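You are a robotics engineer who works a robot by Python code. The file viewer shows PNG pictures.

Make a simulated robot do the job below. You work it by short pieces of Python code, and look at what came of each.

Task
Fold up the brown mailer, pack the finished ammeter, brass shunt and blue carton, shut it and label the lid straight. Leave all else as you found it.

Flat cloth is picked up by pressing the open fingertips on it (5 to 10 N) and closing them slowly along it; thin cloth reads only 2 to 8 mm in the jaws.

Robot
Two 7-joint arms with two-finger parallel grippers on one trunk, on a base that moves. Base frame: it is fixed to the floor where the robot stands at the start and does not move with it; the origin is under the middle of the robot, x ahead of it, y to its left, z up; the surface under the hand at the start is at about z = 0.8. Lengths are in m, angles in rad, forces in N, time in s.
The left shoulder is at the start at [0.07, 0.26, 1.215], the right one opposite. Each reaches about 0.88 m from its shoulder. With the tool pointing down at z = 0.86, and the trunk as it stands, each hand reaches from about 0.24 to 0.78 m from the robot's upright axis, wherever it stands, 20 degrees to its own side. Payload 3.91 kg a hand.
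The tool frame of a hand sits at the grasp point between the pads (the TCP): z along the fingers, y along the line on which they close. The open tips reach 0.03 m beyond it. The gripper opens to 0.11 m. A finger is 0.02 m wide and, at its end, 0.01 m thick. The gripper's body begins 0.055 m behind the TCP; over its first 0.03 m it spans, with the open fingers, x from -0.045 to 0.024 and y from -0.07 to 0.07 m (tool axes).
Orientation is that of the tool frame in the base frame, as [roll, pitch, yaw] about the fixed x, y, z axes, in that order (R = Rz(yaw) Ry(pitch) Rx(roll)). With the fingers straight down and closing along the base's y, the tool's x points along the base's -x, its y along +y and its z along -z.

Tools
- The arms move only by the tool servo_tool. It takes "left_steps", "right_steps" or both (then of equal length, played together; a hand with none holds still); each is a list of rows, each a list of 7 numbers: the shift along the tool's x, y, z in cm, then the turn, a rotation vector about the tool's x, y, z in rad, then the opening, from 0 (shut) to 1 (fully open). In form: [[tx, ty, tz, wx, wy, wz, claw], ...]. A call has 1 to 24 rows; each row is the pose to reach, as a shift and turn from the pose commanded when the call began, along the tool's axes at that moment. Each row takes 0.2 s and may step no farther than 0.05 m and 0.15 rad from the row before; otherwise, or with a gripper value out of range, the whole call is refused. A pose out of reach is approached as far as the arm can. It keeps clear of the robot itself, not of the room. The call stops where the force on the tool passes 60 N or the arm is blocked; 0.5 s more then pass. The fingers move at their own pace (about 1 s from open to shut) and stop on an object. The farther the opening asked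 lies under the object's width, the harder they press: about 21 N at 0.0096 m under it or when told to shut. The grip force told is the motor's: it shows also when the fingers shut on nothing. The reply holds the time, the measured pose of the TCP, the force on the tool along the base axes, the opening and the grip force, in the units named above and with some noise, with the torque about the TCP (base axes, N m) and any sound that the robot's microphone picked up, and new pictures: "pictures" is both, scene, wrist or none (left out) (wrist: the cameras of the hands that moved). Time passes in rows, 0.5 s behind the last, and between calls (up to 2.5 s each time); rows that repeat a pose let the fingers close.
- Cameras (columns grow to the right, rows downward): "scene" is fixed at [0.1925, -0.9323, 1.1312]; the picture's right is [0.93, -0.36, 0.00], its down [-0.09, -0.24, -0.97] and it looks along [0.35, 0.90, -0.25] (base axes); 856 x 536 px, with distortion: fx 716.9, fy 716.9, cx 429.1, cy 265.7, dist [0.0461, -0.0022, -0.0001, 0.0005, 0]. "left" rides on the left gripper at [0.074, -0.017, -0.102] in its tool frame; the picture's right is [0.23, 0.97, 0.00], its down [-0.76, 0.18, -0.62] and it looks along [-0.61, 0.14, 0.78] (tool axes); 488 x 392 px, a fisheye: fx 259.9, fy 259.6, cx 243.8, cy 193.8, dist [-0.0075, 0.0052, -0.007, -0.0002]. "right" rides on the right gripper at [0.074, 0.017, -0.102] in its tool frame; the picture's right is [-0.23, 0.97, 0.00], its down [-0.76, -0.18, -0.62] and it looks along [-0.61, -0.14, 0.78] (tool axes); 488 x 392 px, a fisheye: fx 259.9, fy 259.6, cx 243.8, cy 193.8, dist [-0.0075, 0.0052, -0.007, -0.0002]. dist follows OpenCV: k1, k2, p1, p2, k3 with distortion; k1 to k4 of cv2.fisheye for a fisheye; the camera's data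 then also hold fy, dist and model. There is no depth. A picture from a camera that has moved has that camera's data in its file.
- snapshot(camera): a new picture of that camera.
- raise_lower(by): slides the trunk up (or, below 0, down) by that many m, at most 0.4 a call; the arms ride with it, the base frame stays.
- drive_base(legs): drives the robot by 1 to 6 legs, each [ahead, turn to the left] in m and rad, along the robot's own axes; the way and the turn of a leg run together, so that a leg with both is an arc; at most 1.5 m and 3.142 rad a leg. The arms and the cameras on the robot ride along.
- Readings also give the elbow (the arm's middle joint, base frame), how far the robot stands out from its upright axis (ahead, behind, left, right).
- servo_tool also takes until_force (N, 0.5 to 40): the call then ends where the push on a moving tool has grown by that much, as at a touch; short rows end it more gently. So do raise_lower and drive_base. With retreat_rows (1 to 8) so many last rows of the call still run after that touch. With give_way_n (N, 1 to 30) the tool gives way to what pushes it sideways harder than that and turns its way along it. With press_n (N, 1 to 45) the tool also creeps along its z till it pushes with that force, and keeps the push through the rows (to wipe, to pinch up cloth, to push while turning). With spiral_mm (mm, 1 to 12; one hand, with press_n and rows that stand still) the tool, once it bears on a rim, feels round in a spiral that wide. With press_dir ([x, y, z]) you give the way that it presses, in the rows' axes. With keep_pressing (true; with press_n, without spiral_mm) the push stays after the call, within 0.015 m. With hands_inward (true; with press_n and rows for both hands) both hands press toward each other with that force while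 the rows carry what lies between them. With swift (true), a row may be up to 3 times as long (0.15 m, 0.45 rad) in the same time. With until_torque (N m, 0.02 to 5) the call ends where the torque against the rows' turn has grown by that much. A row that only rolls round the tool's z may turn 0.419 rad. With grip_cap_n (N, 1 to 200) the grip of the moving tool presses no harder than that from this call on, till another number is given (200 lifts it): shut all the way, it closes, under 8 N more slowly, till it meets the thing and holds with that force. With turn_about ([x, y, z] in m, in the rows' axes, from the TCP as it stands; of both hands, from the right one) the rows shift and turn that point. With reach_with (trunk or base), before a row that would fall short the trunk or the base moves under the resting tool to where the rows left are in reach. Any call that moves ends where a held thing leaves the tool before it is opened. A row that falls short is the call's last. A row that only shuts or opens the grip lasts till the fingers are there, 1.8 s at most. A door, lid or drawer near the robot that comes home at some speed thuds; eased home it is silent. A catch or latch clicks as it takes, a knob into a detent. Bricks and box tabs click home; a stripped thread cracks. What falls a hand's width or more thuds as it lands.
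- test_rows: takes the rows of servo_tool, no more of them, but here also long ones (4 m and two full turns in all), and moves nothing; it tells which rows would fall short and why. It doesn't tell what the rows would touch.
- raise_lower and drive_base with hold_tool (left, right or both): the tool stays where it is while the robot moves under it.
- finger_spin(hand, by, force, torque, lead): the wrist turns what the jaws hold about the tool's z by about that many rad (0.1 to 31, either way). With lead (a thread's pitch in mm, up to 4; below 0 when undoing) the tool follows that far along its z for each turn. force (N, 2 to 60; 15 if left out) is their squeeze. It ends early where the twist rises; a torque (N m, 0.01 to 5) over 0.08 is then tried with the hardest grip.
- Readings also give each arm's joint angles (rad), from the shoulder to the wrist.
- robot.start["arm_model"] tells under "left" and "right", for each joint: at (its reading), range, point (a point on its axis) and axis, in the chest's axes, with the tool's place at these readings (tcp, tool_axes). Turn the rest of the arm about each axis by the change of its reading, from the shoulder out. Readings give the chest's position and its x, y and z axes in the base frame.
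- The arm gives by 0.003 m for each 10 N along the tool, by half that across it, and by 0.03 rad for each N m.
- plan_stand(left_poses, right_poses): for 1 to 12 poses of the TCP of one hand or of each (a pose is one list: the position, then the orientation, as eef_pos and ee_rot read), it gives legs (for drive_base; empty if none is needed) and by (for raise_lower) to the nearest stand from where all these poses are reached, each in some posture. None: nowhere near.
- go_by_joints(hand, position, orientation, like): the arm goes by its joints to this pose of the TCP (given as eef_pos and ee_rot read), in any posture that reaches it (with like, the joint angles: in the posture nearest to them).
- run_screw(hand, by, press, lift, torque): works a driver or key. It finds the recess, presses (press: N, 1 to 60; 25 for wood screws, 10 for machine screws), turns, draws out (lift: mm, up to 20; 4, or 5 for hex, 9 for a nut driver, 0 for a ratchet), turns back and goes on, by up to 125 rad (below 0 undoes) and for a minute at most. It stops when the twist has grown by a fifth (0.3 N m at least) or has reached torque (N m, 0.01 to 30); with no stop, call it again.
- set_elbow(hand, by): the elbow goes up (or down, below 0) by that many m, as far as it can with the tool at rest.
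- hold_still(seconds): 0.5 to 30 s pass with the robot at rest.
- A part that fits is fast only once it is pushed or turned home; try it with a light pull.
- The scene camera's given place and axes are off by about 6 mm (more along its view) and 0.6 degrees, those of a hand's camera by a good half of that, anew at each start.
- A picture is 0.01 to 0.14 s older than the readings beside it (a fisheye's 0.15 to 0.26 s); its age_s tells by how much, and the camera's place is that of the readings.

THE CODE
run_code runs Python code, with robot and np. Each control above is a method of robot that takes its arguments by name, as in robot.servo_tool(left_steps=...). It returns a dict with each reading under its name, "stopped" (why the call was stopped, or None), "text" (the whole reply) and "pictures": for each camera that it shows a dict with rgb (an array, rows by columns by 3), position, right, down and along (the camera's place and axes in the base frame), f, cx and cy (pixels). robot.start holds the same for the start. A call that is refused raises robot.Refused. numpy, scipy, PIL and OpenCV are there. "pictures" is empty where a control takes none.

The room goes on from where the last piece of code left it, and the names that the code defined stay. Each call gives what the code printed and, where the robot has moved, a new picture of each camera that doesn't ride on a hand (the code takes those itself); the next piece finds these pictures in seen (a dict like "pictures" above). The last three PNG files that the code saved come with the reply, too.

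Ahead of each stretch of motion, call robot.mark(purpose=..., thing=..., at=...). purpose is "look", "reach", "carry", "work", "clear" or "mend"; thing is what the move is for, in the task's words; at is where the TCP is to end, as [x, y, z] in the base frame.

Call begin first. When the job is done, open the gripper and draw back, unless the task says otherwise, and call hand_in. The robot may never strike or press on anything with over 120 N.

Request:
begin()

```text
The code runs in /workdir/runs/start0.
clock: 0.0
left_eef_pos: [0.3755, 0.5187, 1.0471]
left_ee_rot: [-3.141, 0.0, -3.142]
left_wrist_force: [-0.6, -1.0, 0.9]
left_moment: [-0.02, -0.01, 0.02]
left_width: 0.1097
left_gripper_force: 0.1
left_joint angles: [-0.286, 2.234, -0.042, 2.08, -0.923, 0.37, 2.292]
left_elbow: [0.1651, 0.5609, 1.4291]
right_eef_pos: [0.4579, -0.0074, 1.0065]
right_ee_rot: [-3.141, -0.001, 3.14]
right_wrist_force: [0.2, 0.2, 0.0]
right_moment: [-0.01, -0.01, 0.02]
right_width: 0.1099
right_gripper_force: 0.0
right_joint angles: [1.874, 0.026, -1.785, 1.778, -1.307, 0.255, -2.958]
right_elbow: [0.433, -0.2388, 1.322]
trunk travel left (down, up): [-0.725, 0.215]
robot x, y, heading: [0.0016, -0.0028, -0.003]
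stands out: [0.502, 0.284, 0.641, 0.323]
chest position: [-0.0003, -0.0001, 1.2168]
chest axes: [[1.0, 0.0, -0.0002], [0.0, 1.0, -0.0002], [0.0002, 0.0002, 1.0]]
at 0 s; pictures: scene
```

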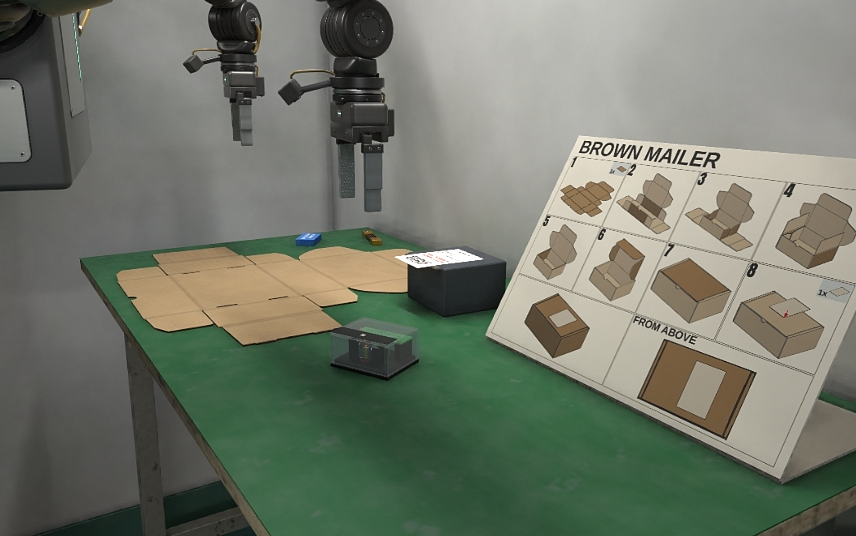

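```python
import numpy as np, cv2
from PIL import Image
print(robot.start.keys())
print(robot.start['arm_model'])
s=robot.snapshot(camera='scene')
print(s.keys())
P=s['pictures']['scene']
print({k:v for k,v in P.items() if k!='rgb'})
def save(img,name,scale=1,box=None):
    im=Image.fromarray(np.asarray(img).astype(np.uint8))
    if box: im=im.crop(box)
    if scale!=1: im=im.resize((int(im.width*scale),int(im.height*scale)),Image.LANCZOS)
    im.save(name)
save(P['rgb'],'board.png',3,(480,120,856,490))
L=robot.snapshot(camera='left')['pictures']['left']
R=robot.snapshot(camera='right')['pictures']['right']
print({k:v for k,v in L.items() if k!='rgb'})
print({k:v for k,v in R.items() if k!='rgb'})
save(L['rgb'],'L.png',2.5);save(R['rgb'],'R.png',2.5)
```

```text
dict_keys(['stopped', 'text', 'clock', 'left_eef_pos', 'left_ee_rot', 'left_wrist_force', 'left_moment', 'left_width', 'left_gripper_force', 'left_joint angles', 'left_elbow', 'right_eef_pos', 'right_ee_rot', 'right_wrist_force', 'right_moment', 'right_width', 'right_gripper_force', 'right_joint angles', 'right_elbow', 'trunk travel left (down, up)', 'robot x, y, heading', 'stands out', 'chest position', 'chest axes', 'pictures', 'arm_model'])
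{'left': {'at': [-0.28711, 2.2342, -0.04154, 2.08043, -0.92293, 0.37071, 2.29162], 'range': [[-1.15192, 2.96706], [-0.40143, 2.56563], [-2.56563, 2.56563], [0.03491, 2.51327], [-1.46608, 1.46608], [-2.00713, 2.00713], [-3.00197, 3.00197]], 'point': [[0.0698, 0.1875, 0.0001], [0.0698, 0.2599, 0.0001], [0.0896, 0.3493, 0.0672], [0.1652, 0.5588, 0.214], [0.3568, 0.4965, 0.0947], [0.3753, 0.5176, 0.0224], [0.3754, 0.5176, -0.0326]], 'axis': [[0.0, -1.0, -0.0002], [0.9591, 0.0001, -0.283], [-0.1743, -0.7878, -0.5908], [-0.2626, 0.6154, -0.7431], [-0.6151, -0.7002, -0.3625], [-0.7513, 0.66, -0.0001], [-0.0002, -0.0002, 1.0]], 'slides': [False, False, False, False, False, False, False], 'tcp': [0.3754, 0.5176, -0.1676], 'tool_axes': [[-1.0, 0.0, -0.0002], [0.0, 1.0, 0.0002], [0.0002, 0.0002, -1.0]]}, 'right': {'at': [1.87466, 0.02635, -1.78477, 1.77884, -1.3069, 0.25517, -2.95886], 'range': [[-1.15192, 2.96706], [-0.40143, 2.56563], [-2.56563, 2.56563], [0.03491, 2.51327], [-1.46608, 1.46608], [-2.00713, 2.00713], [-3.00197, 3.00197]], 'point': [[0.0698, -0.1881, 0.0], [0.0698, -0.2604, 0.0], [0.1781, -0.2634, 0.034], [0.4335, -0.2402, 0.1072], [0.4373, -0.0116, 0.0565], [0.4565, -0.008, -0.0185], [0.4565, -0.008, -0.0735]], 'axis': [[0.0, -1.0, -0.0002], [0.2993, 0.0002, -0.9542], [0.9538, -0.0265, 0.2992], [-0.2871, 0.212, 0.9341], [0.9515, 0.1759, 0.2525], [-0.1819, 0.9833, 0.0002], [0.0001, 0.0003, -1.0]], 'slides': [False, False, False, False, False, False, False], 'tcp': [0.4565, -0.008, -0.2085], 'tool_axes': [[-1.0, -0.0002, -0.0001], [-0.0002, 1.0, 0.0003], [0.0001, 0.0003, -1.0]]}}
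dict_keys(['stopped', 'text', 'taken', 'pictures'])
{'position': array([ 0.1925, -0.9323,  1.1312]), 'right': array([ 0.9325, -0.3612,  0.    ]), 'down': array([-0.0911, -0.2351, -0.9677]), 'along': array([ 0.3496,  0.9023, -0.2522]), 'f': 716.9, 'cx': 429.1, 'cy': 265.7, 'fy': 716.9, 'dist': array([ 0.0461, -0.0022, -0.0001,  0.0005,  0.    ]), 'model': 'radial', 'age_s': 0.062}
{'position': array([0.3024, 0.4998, 1.15  ]), 'right': array([-2.288e-01,  9.735e-01, -6.000e-04]), 'down': array([0.762 , 0.1794, 0.6222]), 'along': array([ 0.6058,  0.1419, -0.7829]), 'f': 259.9, 'cx': 243.8, 'cy': 193.8, 'fy': 259.6, 'dist': array([-0.0075,  0.0052, -0.007 , -0.0002]), 'model': 'fisheye', 'age_s': 0.234}
{'position': array([0.3834, 0.0102, 1.1071]), 'right': array([2.273e-01, 9.738e-01, 2.000e-04]), 'down': array([ 0.761 , -0.1777,  0.6239]), 'along': array([ 0.6076, -0.1417, -0.7814]), 'f': 259.9, 'cx': 243.8, 'cy': 193.8, 'fy': 259.6, 'dist': array([-0.0075,  0.0052, -0.007 , -0.0002]), 'model': 'fisheye', 'age_s': 0.214}
at 0 s; pictures: board.png, L.png, R.png
```

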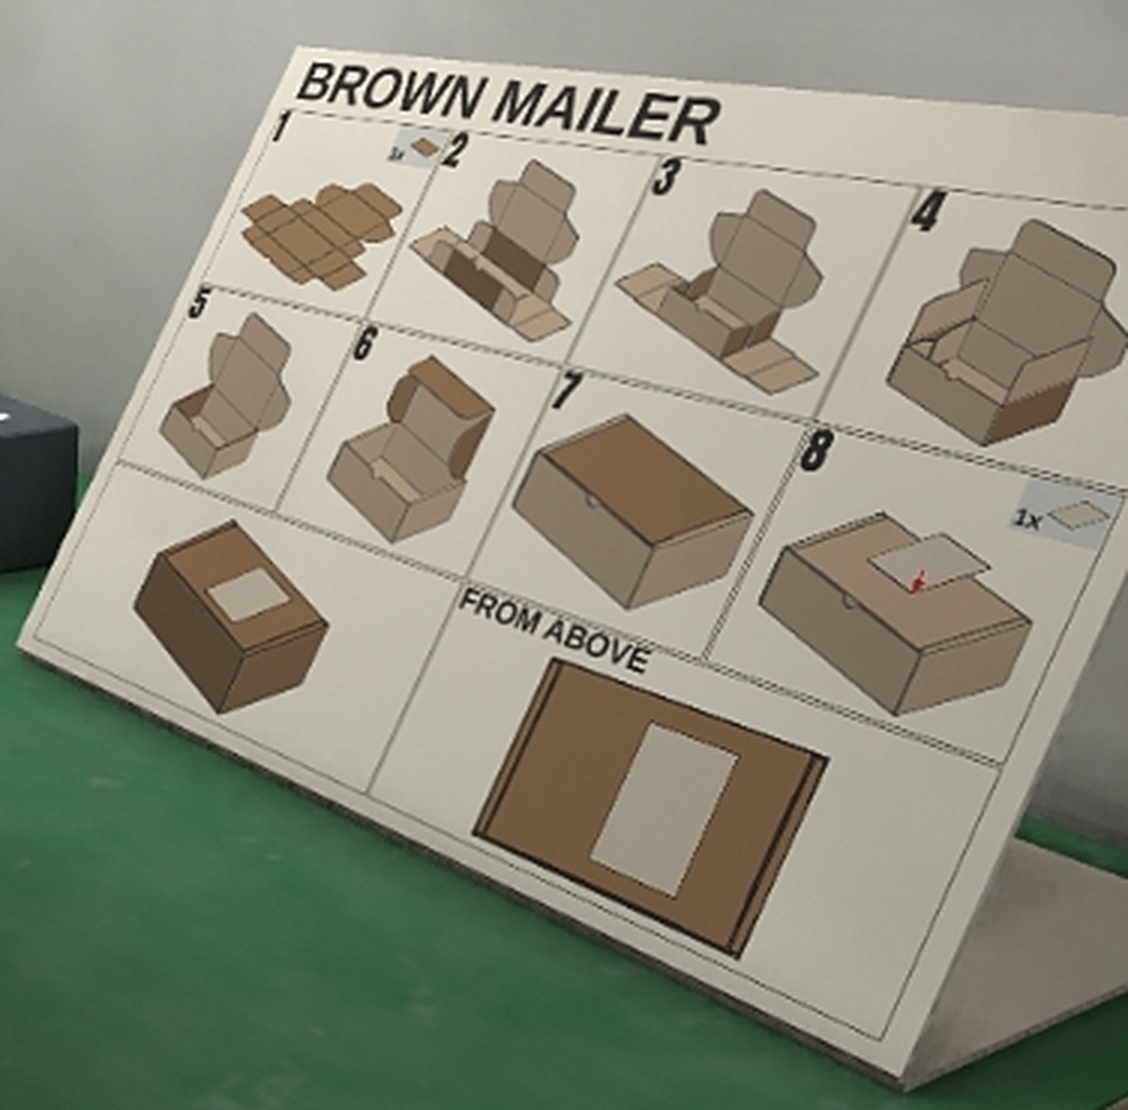

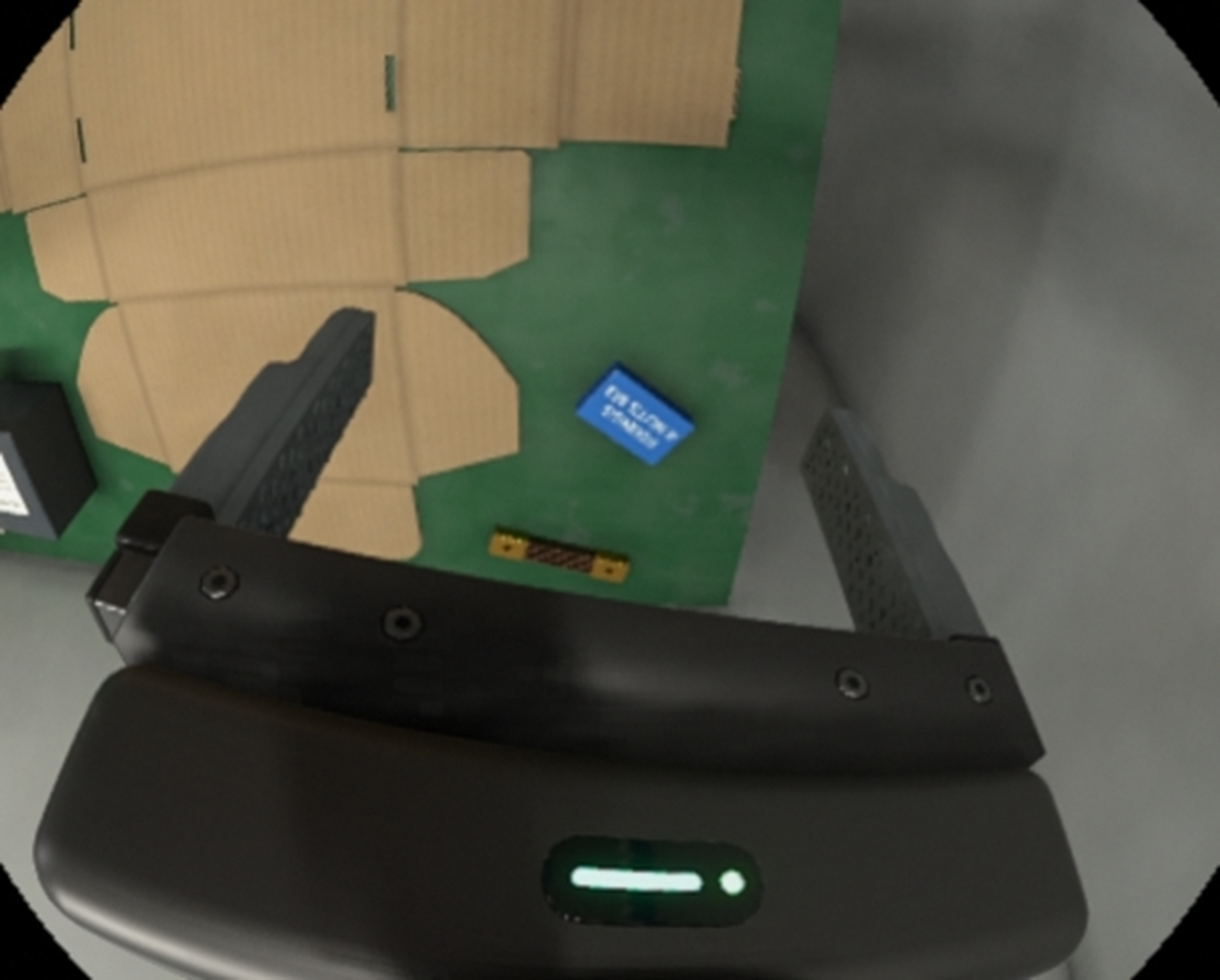

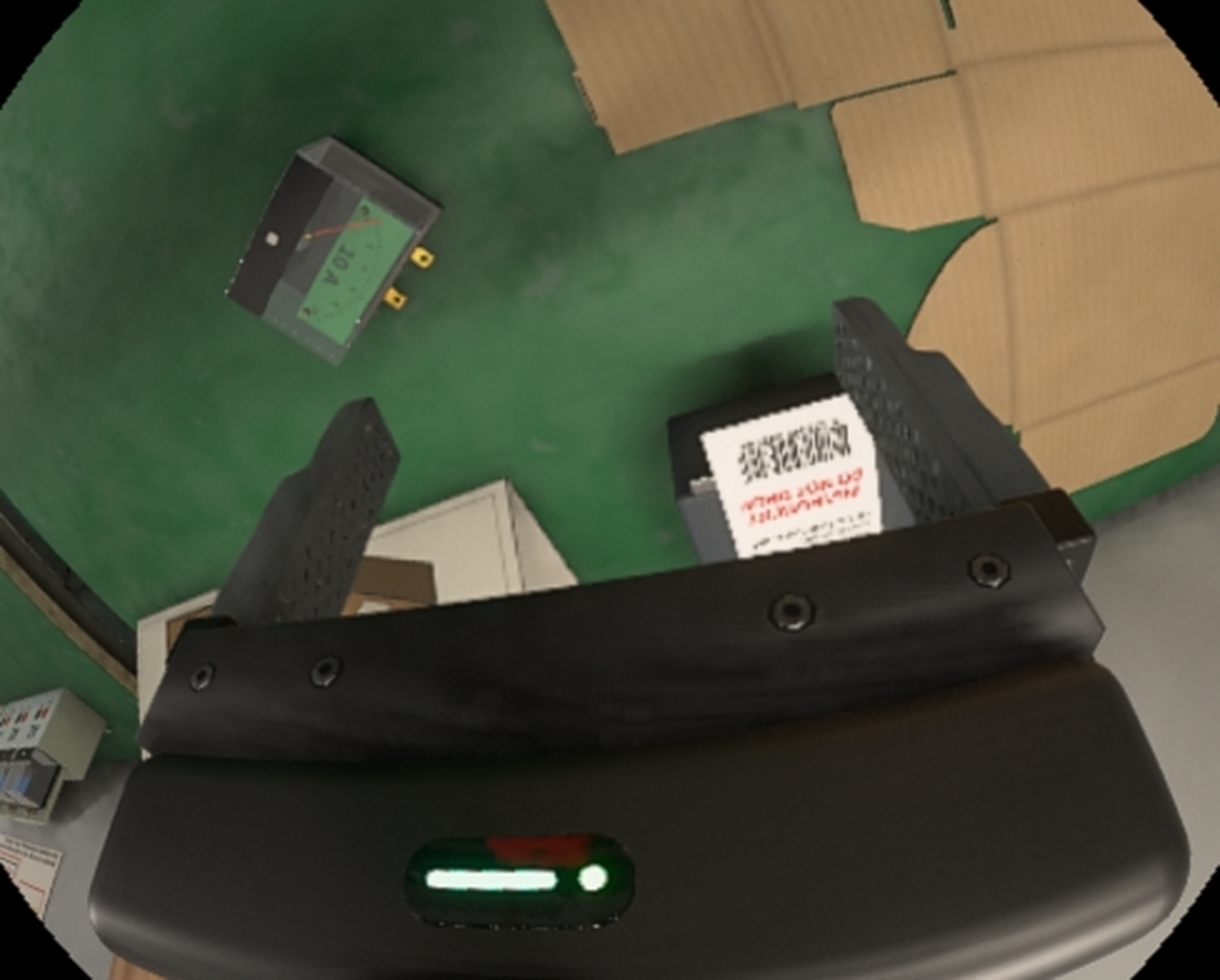

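```python
def proj(C,Pw):
    Pw=np.asarray(Pw,float); sh=Pw.shape[:-1]
    d=Pw.reshape(-1,3)-C['position']
    x=d@C['right'];y=d@C['down'];z=d@C['along']
    k=C['dist']
    if C['model']=='fisheye':
        r=np.hypot(x,y)+1e-12; th=np.arctan2(r,z)
        td=th*(1+k[0]*th**2+k[1]*th**4+k[2]*th**6+k[3]*th**8)
        u=C['f']*td*x/r+C['cx']; v=C['fy']*td*y/r+C['cy']
        bad=th>1.35
    else:
        a=x/z;b=y/z;r2=a*a+b*b
        rad=1+k[0]*r2+k[1]*r2**2+k[4]*r2**3
        u=C['f']*(a*rad+2*k[2]*a*b+k[3]*(r2+2*a*a))+C['cx']
        v=C['fy']*(b*rad+k[2]*(r2+2*b*b)+2*k[3]*a*b)+C['cy']
        bad=(z<=0)|(r2>2)
    u=np.where(bad,-1e4,u);v=np.where(bad,-1e4,v)
    return np.stack([u,v],-1).reshape(sh+(2,))
def ray(C,uv):
    K=np.array([[C['f'],0,C['cx']],[0,C['fy'],C['cy']],[0,0,1]])
    p=np.array(uv,float).reshape(1,1,2)
    if C['model']=='fisheye':
        a=(p[0,0,0]-C['cx'])/C['f'];b=(p[0,0,1]-C['cy'])/C['fy'];td=np.hypot(a,b);k=C['dist'];th=td
        for _ in range(20): th=td/(1+k[0]*th**2+k[1]*th**4+k[2]*th**6+k[3]*th**8)
        v=np.array([np.sin(th)*a/td,np.sin(th)*b/td,np.cos(th)])
    else:
        n=cv2.undistortPoints(p,K,np.array(C['dist']))[0,0]; v=np.array([n[0],n[1],1.])
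    d=v[0]*C['right']+v[1]*C['down']+v[2]*C['along']
    return d/np.linalg.norm(d)
def onz(C,uv,z):
    d=ray(C,uv); return C['position']+d*(z-C['position'][2])/d[2]
def tri(obs):
    A=np.zeros((3,3));b=np.zeros(3)
    for C,uv in obs:
        d=ray(C,uv);M=np.eye(3)-np.outer(d,d);A+=M;b+=M@C['position']
    p=np.linalg.solve(A,b)
    return p,[np.round(proj(C,p)-uv,1) for C,uv in obs]
def ortho(C,z,xr=(0.15,0.85),yr=(-0.25,0.65),res=0.001,grid=0.05,name=None):
    # picture: up = +x, left = +y
    xs=np.arange(xr[1],xr[0],-res);ys=np.arange(yr[1],yr[0],-res)
    X,Y=np.meshgrid(xs,ys,indexing='ij')
    uv=proj(C,np.stack([X,Y,np.full_like(X,z)],-1)).astype(np.float32)
    im=cv2.remap(np.ascontiguousarray(C['rgb']),uv[...,0],uv[...,1],cv2.INTER_CUBIC)
    if grid:
        ov=im.copy()
        for x in np.arange(np.ceil(xr[0]/grid)*grid,xr[1],grid):
            r=int(round((xr[1]-x)/res)); cv2.line(ov,(0,r),(im.shape[1],r),(255,255,0),1); cv2.putText(im,'%.2f'%x,(2,r-2),0,0.4,(255,255,255),1);cv2.putText(ov,'%.2f'%x,(2,r-2),0,0.4,(255,255,255),1)
        for y in np.arange(np.ceil(yr[0]/grid)*grid,yr[1],grid):
            c=int(round((yr[1]-y)/res)); cv2.line(ov,(c,0),(c,im.shape[0]),(255,255,0),1); cv2.putText(im,'%.2f'%y,(c+2,12),0,0.4,(255,255,255),1);cv2.putText(ov,'%.2f'%y,(c+2,12),0,0.4,(255,255,255),1)
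        im=cv2.addWeighted(im,0.75,ov,0.25,0)
    if name: Image.fromarray(im).save(name)
    return im
S0,L0,R0=P,L,R
ortho(S0,0.8,res=0.0008,name='oS.png');ortho(L0,0.8,res=0.0008,name='oL.png');ortho(R0,0.8,res=0.0008,name='oR.png')
```

```text
at 0 s; pictures: oS.png, oL.png, oR.png
```

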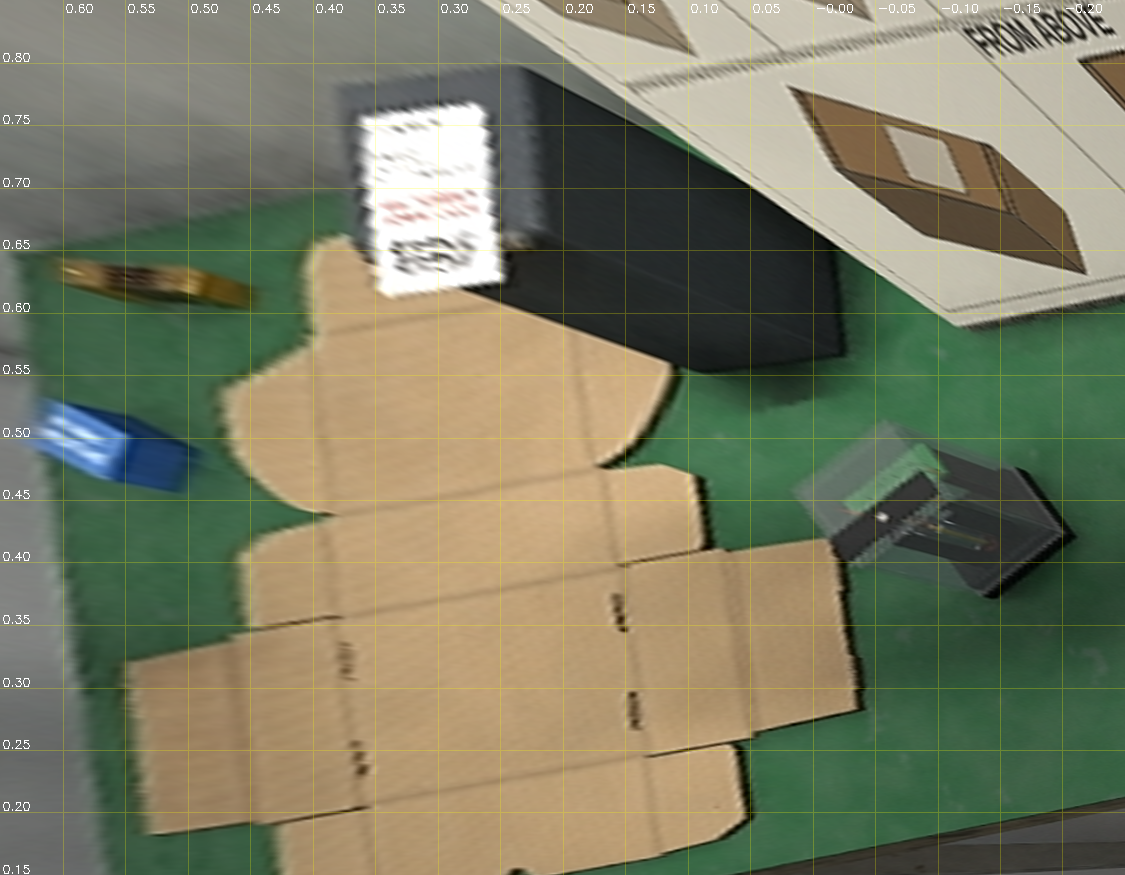

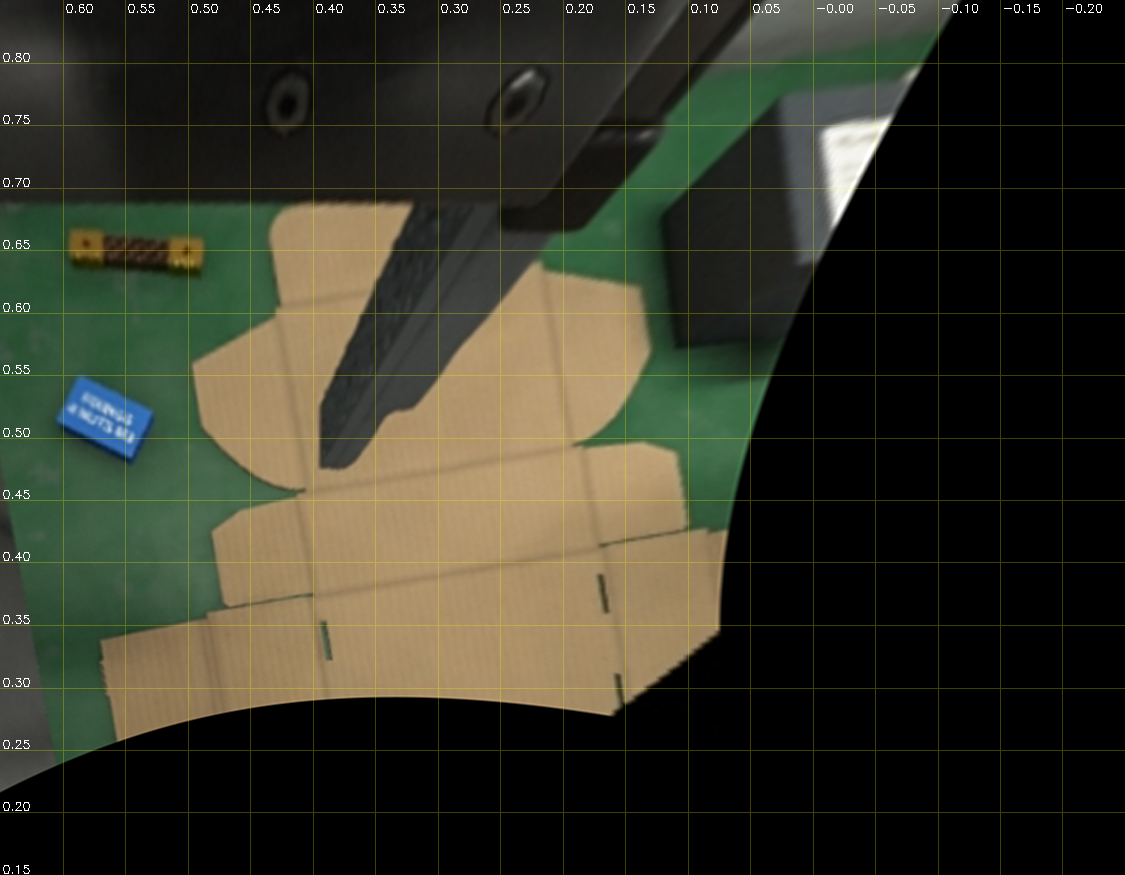

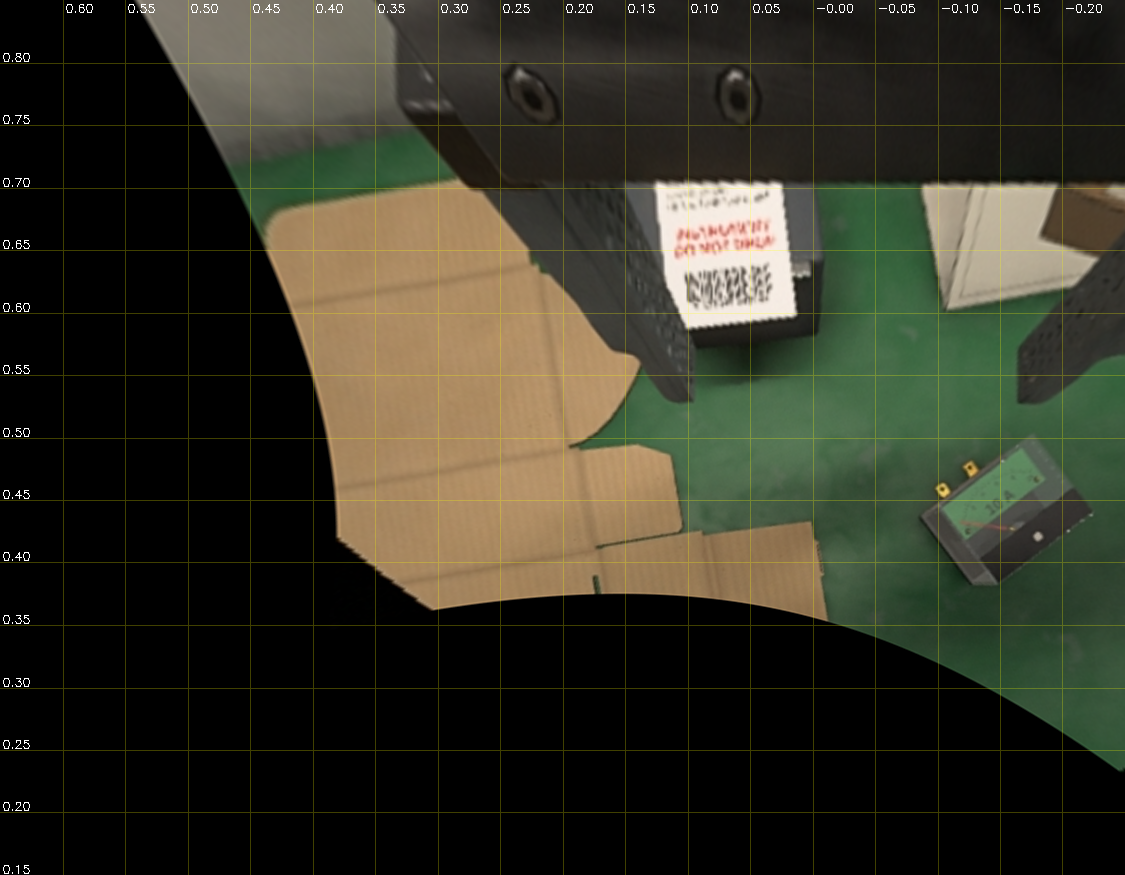

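```python
# average several stills to cut the grain
def avg(cam,n=6):
    ps=[robot.snapshot(camera=cam)['pictures'][cam] for _ in range(n)]
    C=dict(ps[-1]); C['rgb']=np.mean([p['rgb'].astype(float) for p in ps],0).round().astype(np.uint8)
    for k in ('position','right','down','along'): C[k]=np.mean([p[k] for p in ps],0)
    return C
S0=avg('scene');L0=avg('left');R0=avg('right')
src=np.float32([[579,135],[880,160],[782,482],[486,335]])
save(S0['rgb'],'a.png',5,(550,150,856,290))
save(S0['rgb'],'b.png',5,(510,205,790,345))
save(S0['rgb'],'c.png',3.5,(70,210,520,400))
```

```text
at 0 s; pictures: a.png, b.png, c.png
```

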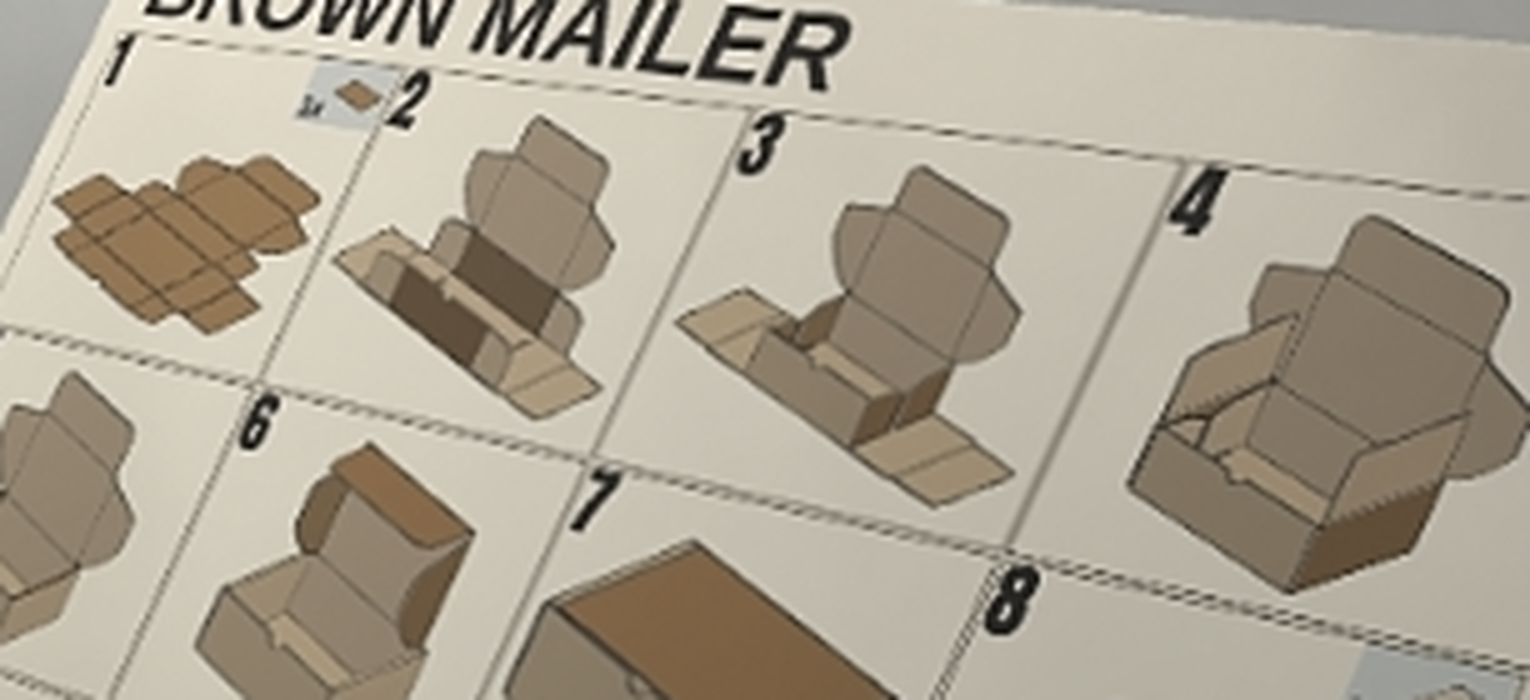

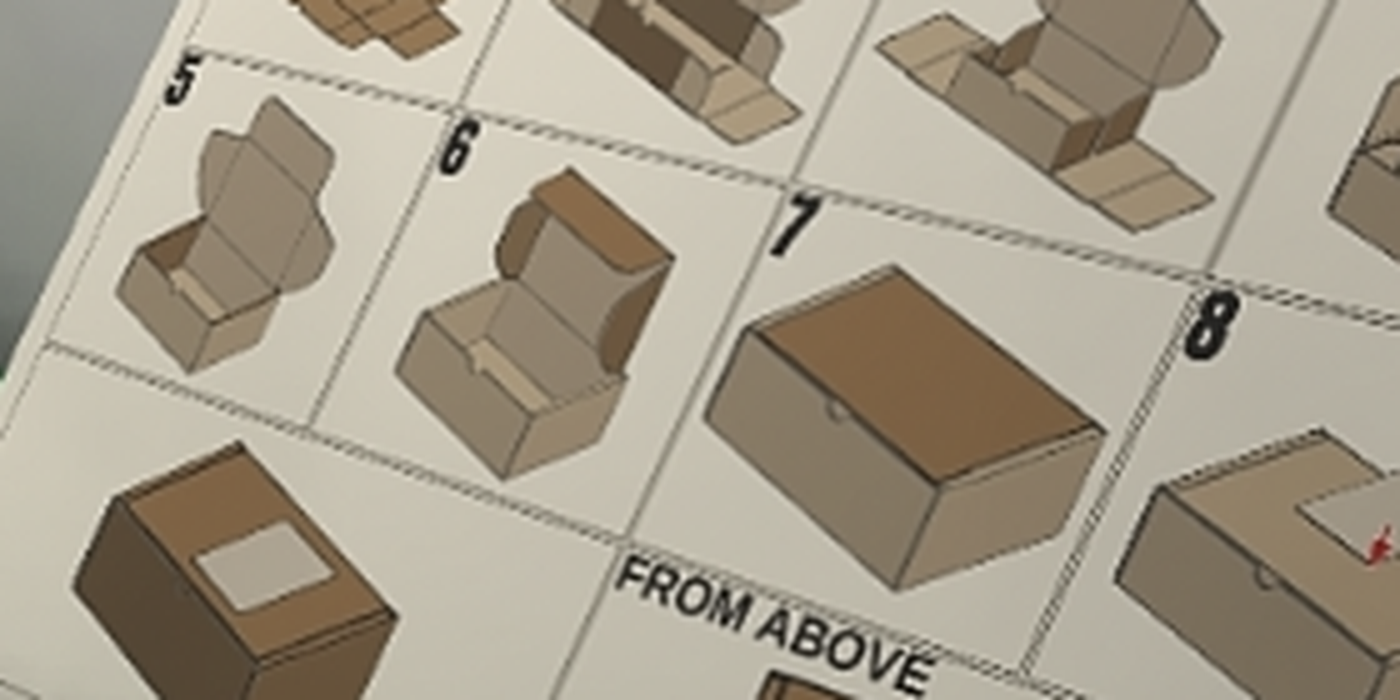

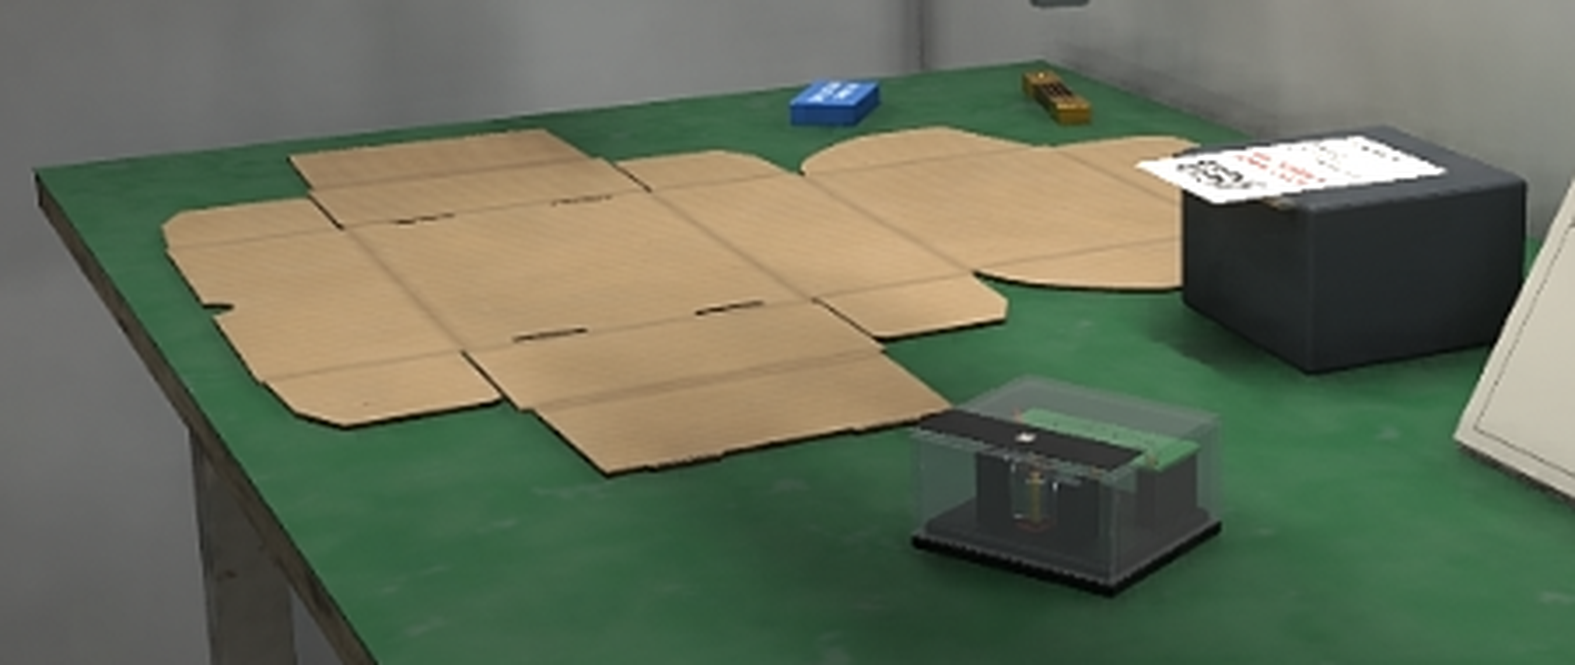

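```python
def zoom(C,box,scale,name,pts=None,step=20):
    im=Image.fromarray(C['rgb']).crop(box); im=np.array(im.resize((int(im.width*scale),int(im.height*scale)),Image.BICUBIC))
    f=lambda u,v:(int(round((u+0.5-box[0])*scale)),int(round((v+0.5-box[1])*scale)))
    if step:
        for u in range((box[0]//step+1)*step,box[2],step):
            x,_=f(u,0); cv2.line(im,(x,0),(x,8),(255,255,0),1); cv2.putText(im,str(u),(x-12,20),0,0.4,(255,255,0),1)
        for v in range((box[1]//step+1)*step,box[3],step):
            _,y=f(0,v); cv2.line(im,(0,y),(8,y),(255,255,0),1); cv2.putText(im,str(v),(10,y+4),0,0.4,(255,255,0),1)
    if pts is not None:
        for p in pts: cv2.circle(im,f(*p),3,(255,0,0),1)
    Image.fromarray(im).save(name); return im
zoom(L0,(0,0,320,240),4.5,'a.png');zoom(R0,(200,0,488,240),5,'b.png');zoom(S0,(105,235,425,355),5,'c.png')
```

```text
at 0 s; pictures: a.png, b.png, c.png
```

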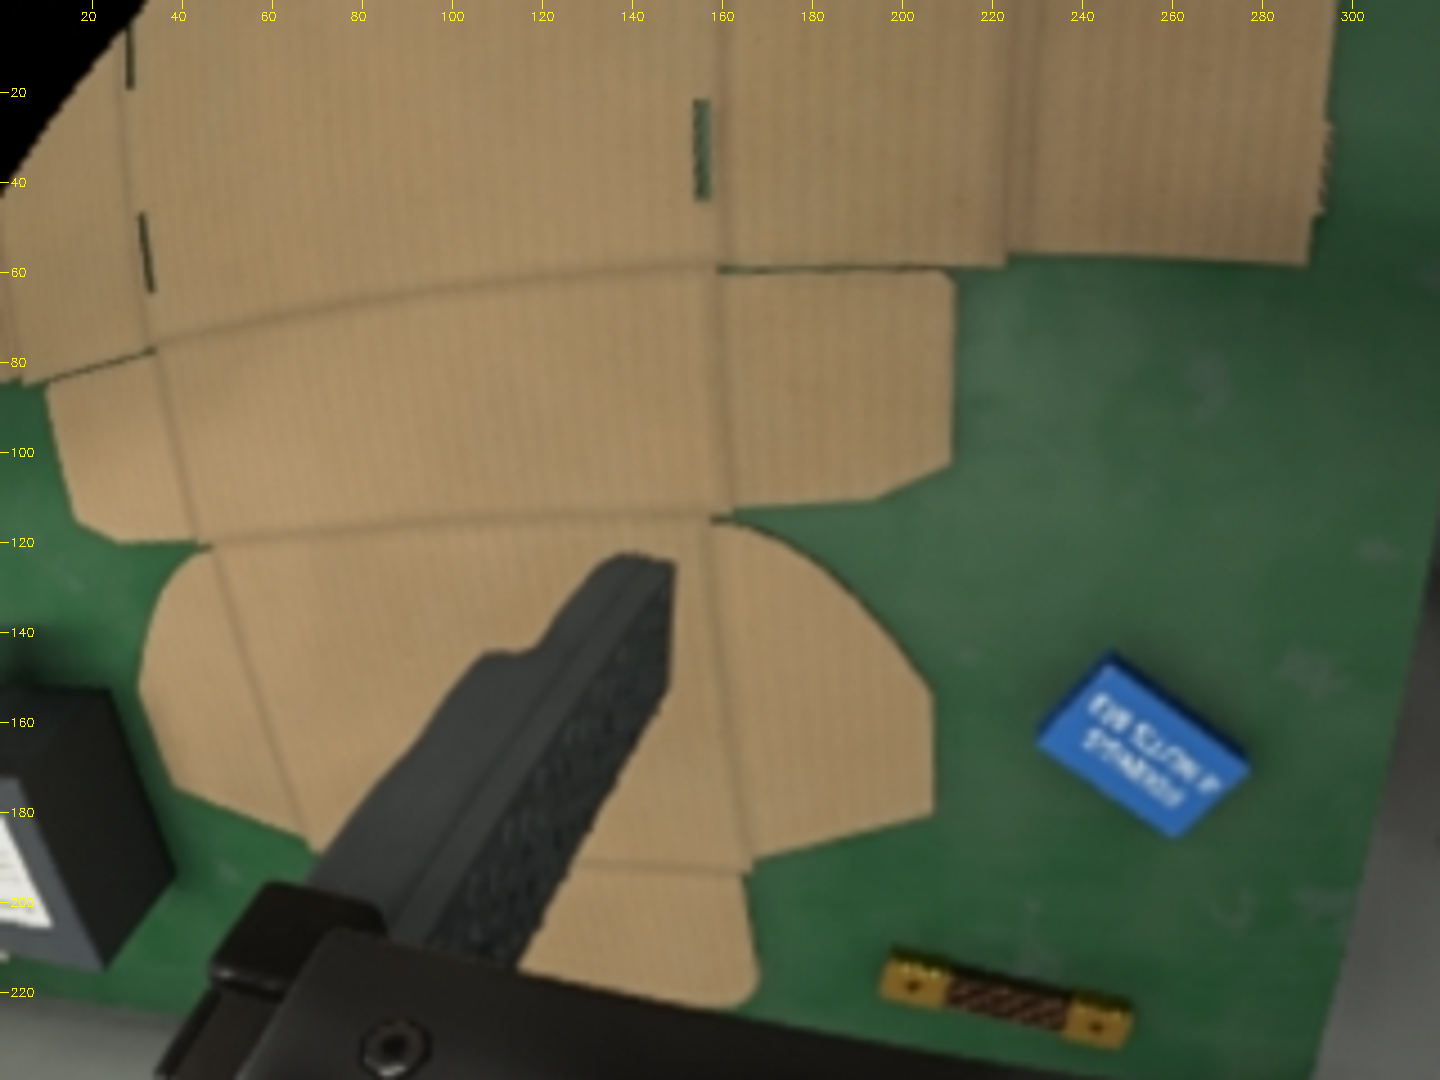

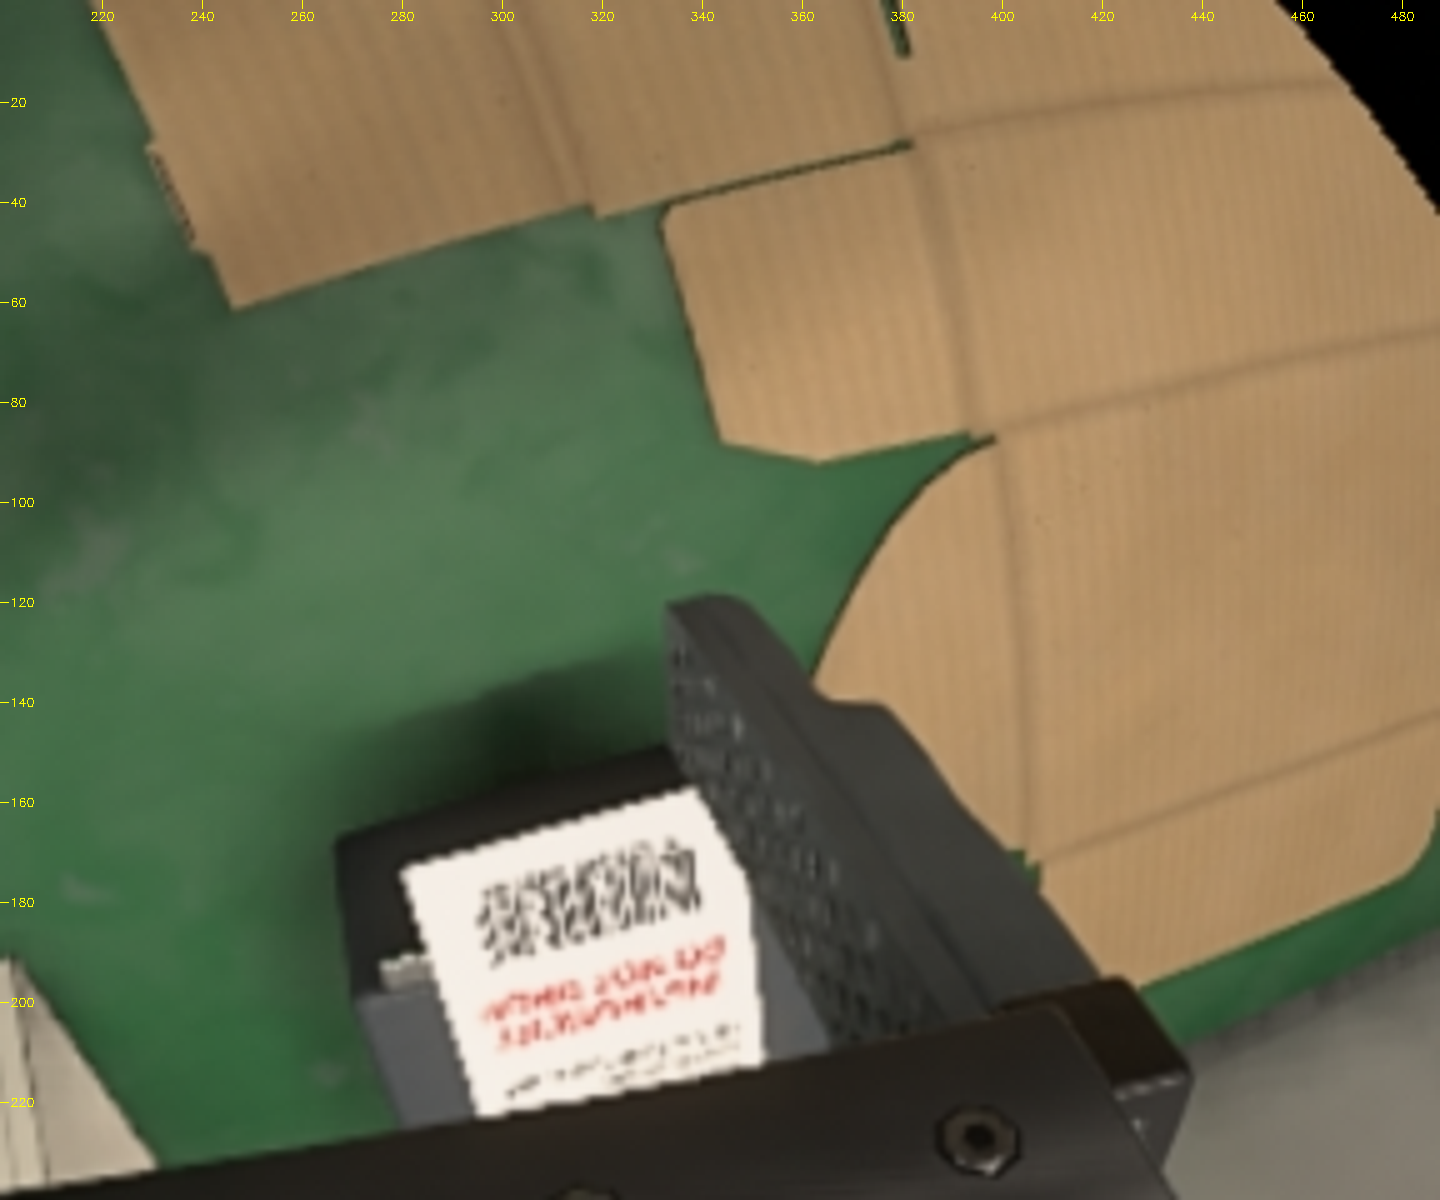

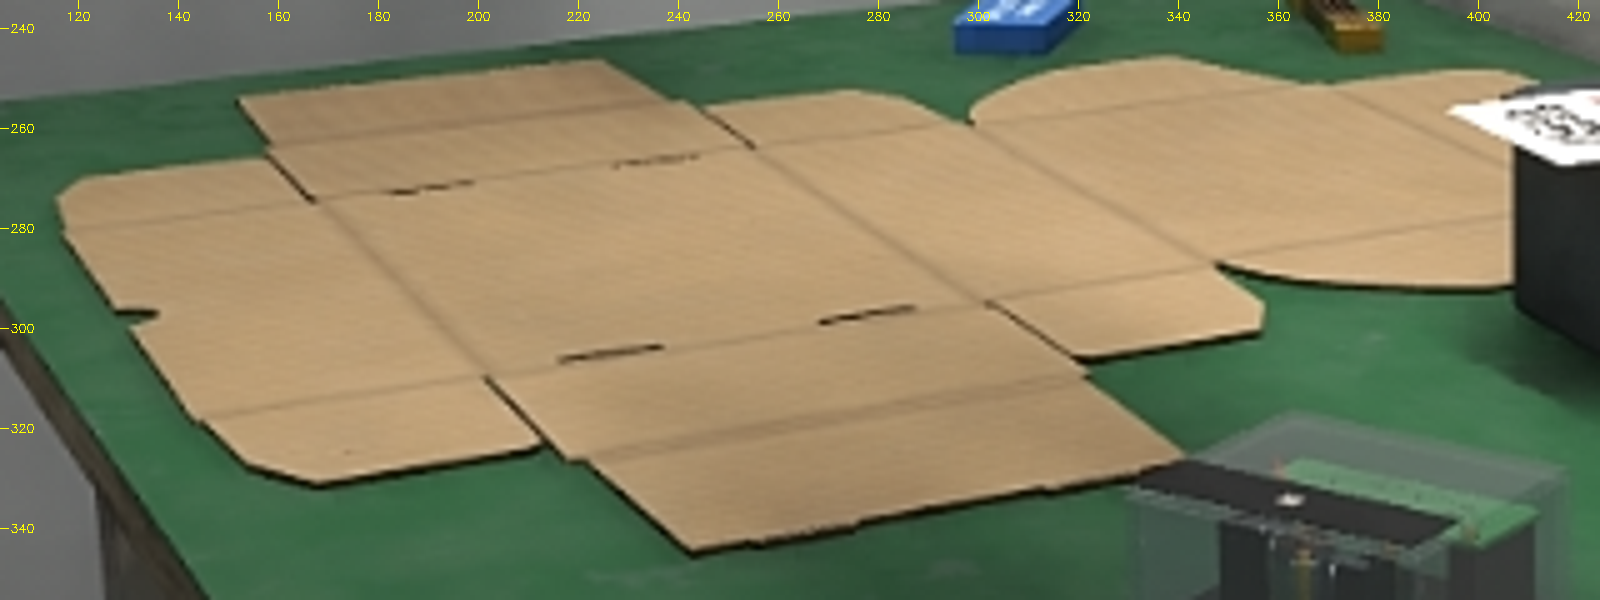

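```python
from scipy.optimize import least_squares
from scipy.spatial.transform import Rotation as Rot
zl=lambda x,y:np.array([x/4.5-.5,y/4.5-.5]); zr=lambda x,y:np.array([200+x/5-.5,y/5-.5]); zs=lambda x,y:np.array([105+x/5-.5,235+y/5-.5])
obs={
'BL':dict(L=zl(718,270),S=zs(754,148)),
'BR':dict(L=zl(157,350),R=zr(912,145),S=zs(986,301)),
'Lout':dict(L=zl(1005,267),S=zs(686,100)),
'Lin':dict(L=zl(1308,265),S=zs(604,60)),
'Rout':dict(L=zl(24,385),R=zr(596,218),S=zs(1091,374)),
'Rin':dict(R=zr(234,310),S=zs(1186,455)),
'Rear1':dict(L=zl(75,518),R=zr(722,441),S=zs(1264,328)),
'Rear2':dict(L=zl(118,543),R=zr(820,463),S=zs(1262,302)),
'nL':dict(L=zl(711,520),S=zs(973,125)),
'nR':dict(L=zl(212,548),R=zr(997,438),S=zs(1215,262)),
'sRBb':dict(L=zl(151,292),R=zr(904,56),S=zs(915,306)),
'sRBf':dict(L=zl(142,213),S=zs(819,321)),
'sRFb':dict(L=zl(131,89),S=zs(663,345)),
'sLBb':dict(L=zl(703,201),S=zs(698,156)),
'sLBf':dict(L=zl(702,100),S=zs(613,165)),
'Ldust':dict(L=zl(933,812),S=zs(1175,56)),
'Lear1':dict(L=zl(950,463),S=zs(858,89)),
'lidFL':dict(L=zl(751,860),S=zs(1322,84)),
}
def adj(C,p):
    D=dict(C); Rm=Rot.from_rotvec(p[3:]).as_matrix(); D['position']=C['position']+p[:3]
    for k in('right','down','along'): D[k]=Rm@C[k]
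    return D
names=list(obs); cams=dict(L=L0,R=R0,S=S0)
X0=np.array([tri([(cams[c],uv) for c,uv in obs[n].items()])[0] for n in names])
flat=['BL','BR','sRBb','sRBf','sRFb','sLBb','sLBf']
def res(p):
    cs={c:adj(cams[c],p[6*i:6*i+6]) for i,c in enumerate('LRS')}
    X=p[19:].reshape(-1,3); r=[]
    for n,x in zip(names,X):
        for c,uv in obs[n].items(): r+=list((proj(cs[c],x)-uv)/0.5)
        if n in flat: r.append((x[2]-p[18])/0.0003)
    for i,s in enumerate((.55,.55,1)): r+=list(p[6*i:6*i+3]/(0.004*s))+list(p[6*i+3:6*i+6]/(0.007*s))
    return np.array(r)
sol=least_squares(res,np.r_[np.zeros(18),0.8,X0.ravel()],x_scale=0.01)
print(sol.cost, sol.x[:18].reshape(3,6).round(4), sol.x[18])
for n,x in zip(names,sol.x[19:].reshape(-1,3)): print(n,x.round(4))
```

```text
11.37954172002528 [[-0.0012  0.0014  0.0001  0.004  -0.0006 -0.0006]
 [ 0.0001 -0.002  -0.0003 -0.0018  0.0005 -0.0022]
 [ 0.0039  0.002   0.0005  0.0008 -0.0049 -0.006 ]] 0.7979713367244853
BL [0.3737 0.4017 0.7979]
BR [0.4128 0.1721 0.7978]
Lout [0.3595 0.4876 0.7973]
Lin [0.3373 0.574  0.7966]
Rout [0.4263 0.0866 0.7974]
Rin [ 0.4331 -0.0011  0.7995]
Rear1 [0.4868 0.1115 0.798 ]
Rear2 [0.4953 0.1385 0.7986]
nL [0.4576 0.4082 0.7976]
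nR [0.494  0.1937 0.7971]
sRBb [0.3898 0.1721 0.798 ]
sRBf [0.3588 0.1675 0.798 ]
sRFb [0.3102 0.1591 0.798 ]
sLBb [0.3524 0.3942 0.798 ]
sLBf [0.3212 0.3892 0.798 ]
Ldust [0.5601 0.4993 0.7967]
Lear1 [0.4253 0.4833 0.797 ]
lidFL [0.602  0.4306 0.7953]
at 0 s; pictures: none, as the robot has not moved
```

```python
SC=sol.x[12:18].copy(); Sa=adj(S0,SC); La=adj(L0,sol.x[:6]); Ra=adj(R0,sol.x[6:12])
Xs=dict(zip(names,sol.x[19:].reshape(-1,3)))
d=Xs['BL']-Xs['BR']; print('yaw',np.degrees(np.arctan2(-d[0],d[1])),np.linalg.norm(d))
FL=onz(Sa,zs(315,202),0.798);FR=onz(Sa,zs(485,376),0.798);print(FL,FR)
yaw=np.arctan2(-d[0],d[1]); U=np.array([np.cos(yaw),np.sin(yaw),0]);V=np.array([-np.sin(yaw),np.cos(yaw),0])
uv_=lambda p:np.round([p@U,p@V,p[2]],4)
for n,x in Xs.items(): print(n,uv_(x))
print('FL',uv_(FL),'FR',uv_(FR))
for n,p in dict(tabFL=(80,259),tabBL=(368,228),tabF=(270,534),tabF2=(150,367),ftop1=zs(62,232),ftop2=zs(192,417),notch=zs(158,314),RinF=zs(693,548),LinF=zs(238,98),earFR=zs(318,482),earFR2=zs(245,462)).items(): print(n,uv_(onz(Sa,p,0.797)))
for p in [(165,500),(225,483),(100,520)]: print('skirt',uv_(onz(Sa,p,0.1)),uv_(onz(Sa,p,0.0)))
zoom(S0,(160,0,420,230),5,'a.png');zoom(S0,(0,240,320,536),3.5,'b.png')
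im=np.clip((L0['rgb'].astype(float)-40)*2.5,0,255).astype(np.uint8);save(im,'c.png',2.5)
```

```text
yaw 9.669438478106414 0.23293515808966353
[0.21850307 0.37363811 0.798     ] [0.257416   0.14719101 0.798     ]
BL [0.4358 0.3333 0.7979]
BR [0.4358 0.1003 0.7978]
Lout [0.4363 0.4203 0.7973]
Lin [0.4289 0.5092 0.7966]
Rout [0.4348 0.0137 0.7974]
Rin [ 0.4267 -0.0738  0.7995]
Rear1 [0.4986 0.0282 0.798 ]
Rear2 [0.5115 0.0534 0.7986]
nL [0.5196 0.3255 0.7976]
nR [0.5195 0.108  0.7971]
sRBb [0.4132 0.1042 0.798 ]
sRBf [0.3819 0.1049 0.798 ]
sRFb [0.3325 0.1047 0.798 ]
sLBb [0.4136 0.3294 0.798 ]
sLBf [0.382  0.3297 0.798 ]
Ldust [0.636  0.3981 0.7967]
Lear1 [0.5004 0.405  0.797 ]
lidFL [0.6658 0.3234 0.7953]
FL [0.2782 0.3316 0.798 ] FR [0.2785 0.1019 0.798 ]
tabFL [0.1628 0.5372 0.797 ]
tabBL [0.7698 0.5334 0.797 ]
tabF [ 0.184  -0.4774  0.797 ]
tabF2 [ 0.1705 -0.0879  0.797 ]
ftop1 [0.1974 0.3381 0.797 ]
ftop2 [0.1977 0.1091 0.797 ]
notch [0.2078 0.2211 0.797 ]
RinF [ 0.2884 -0.0692  0.797 ]
LinF [0.2869 0.5115 0.797 ]
earFR [0.2164 0.0333 0.797 ]
earFR2 [0.2028 0.0606 0.797 ]
skirt [0.3108 0.7801 0.1   ] [0.3374 0.9478 0.    ]
skirt [0.461  0.7795 0.1   ] [0.502  0.9471 0.    ]
skirt [0.1615 0.7742 0.1   ] [0.1736 0.9414 0.    ]
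at 0 s; pictures: a.png, b.png, c.png
```

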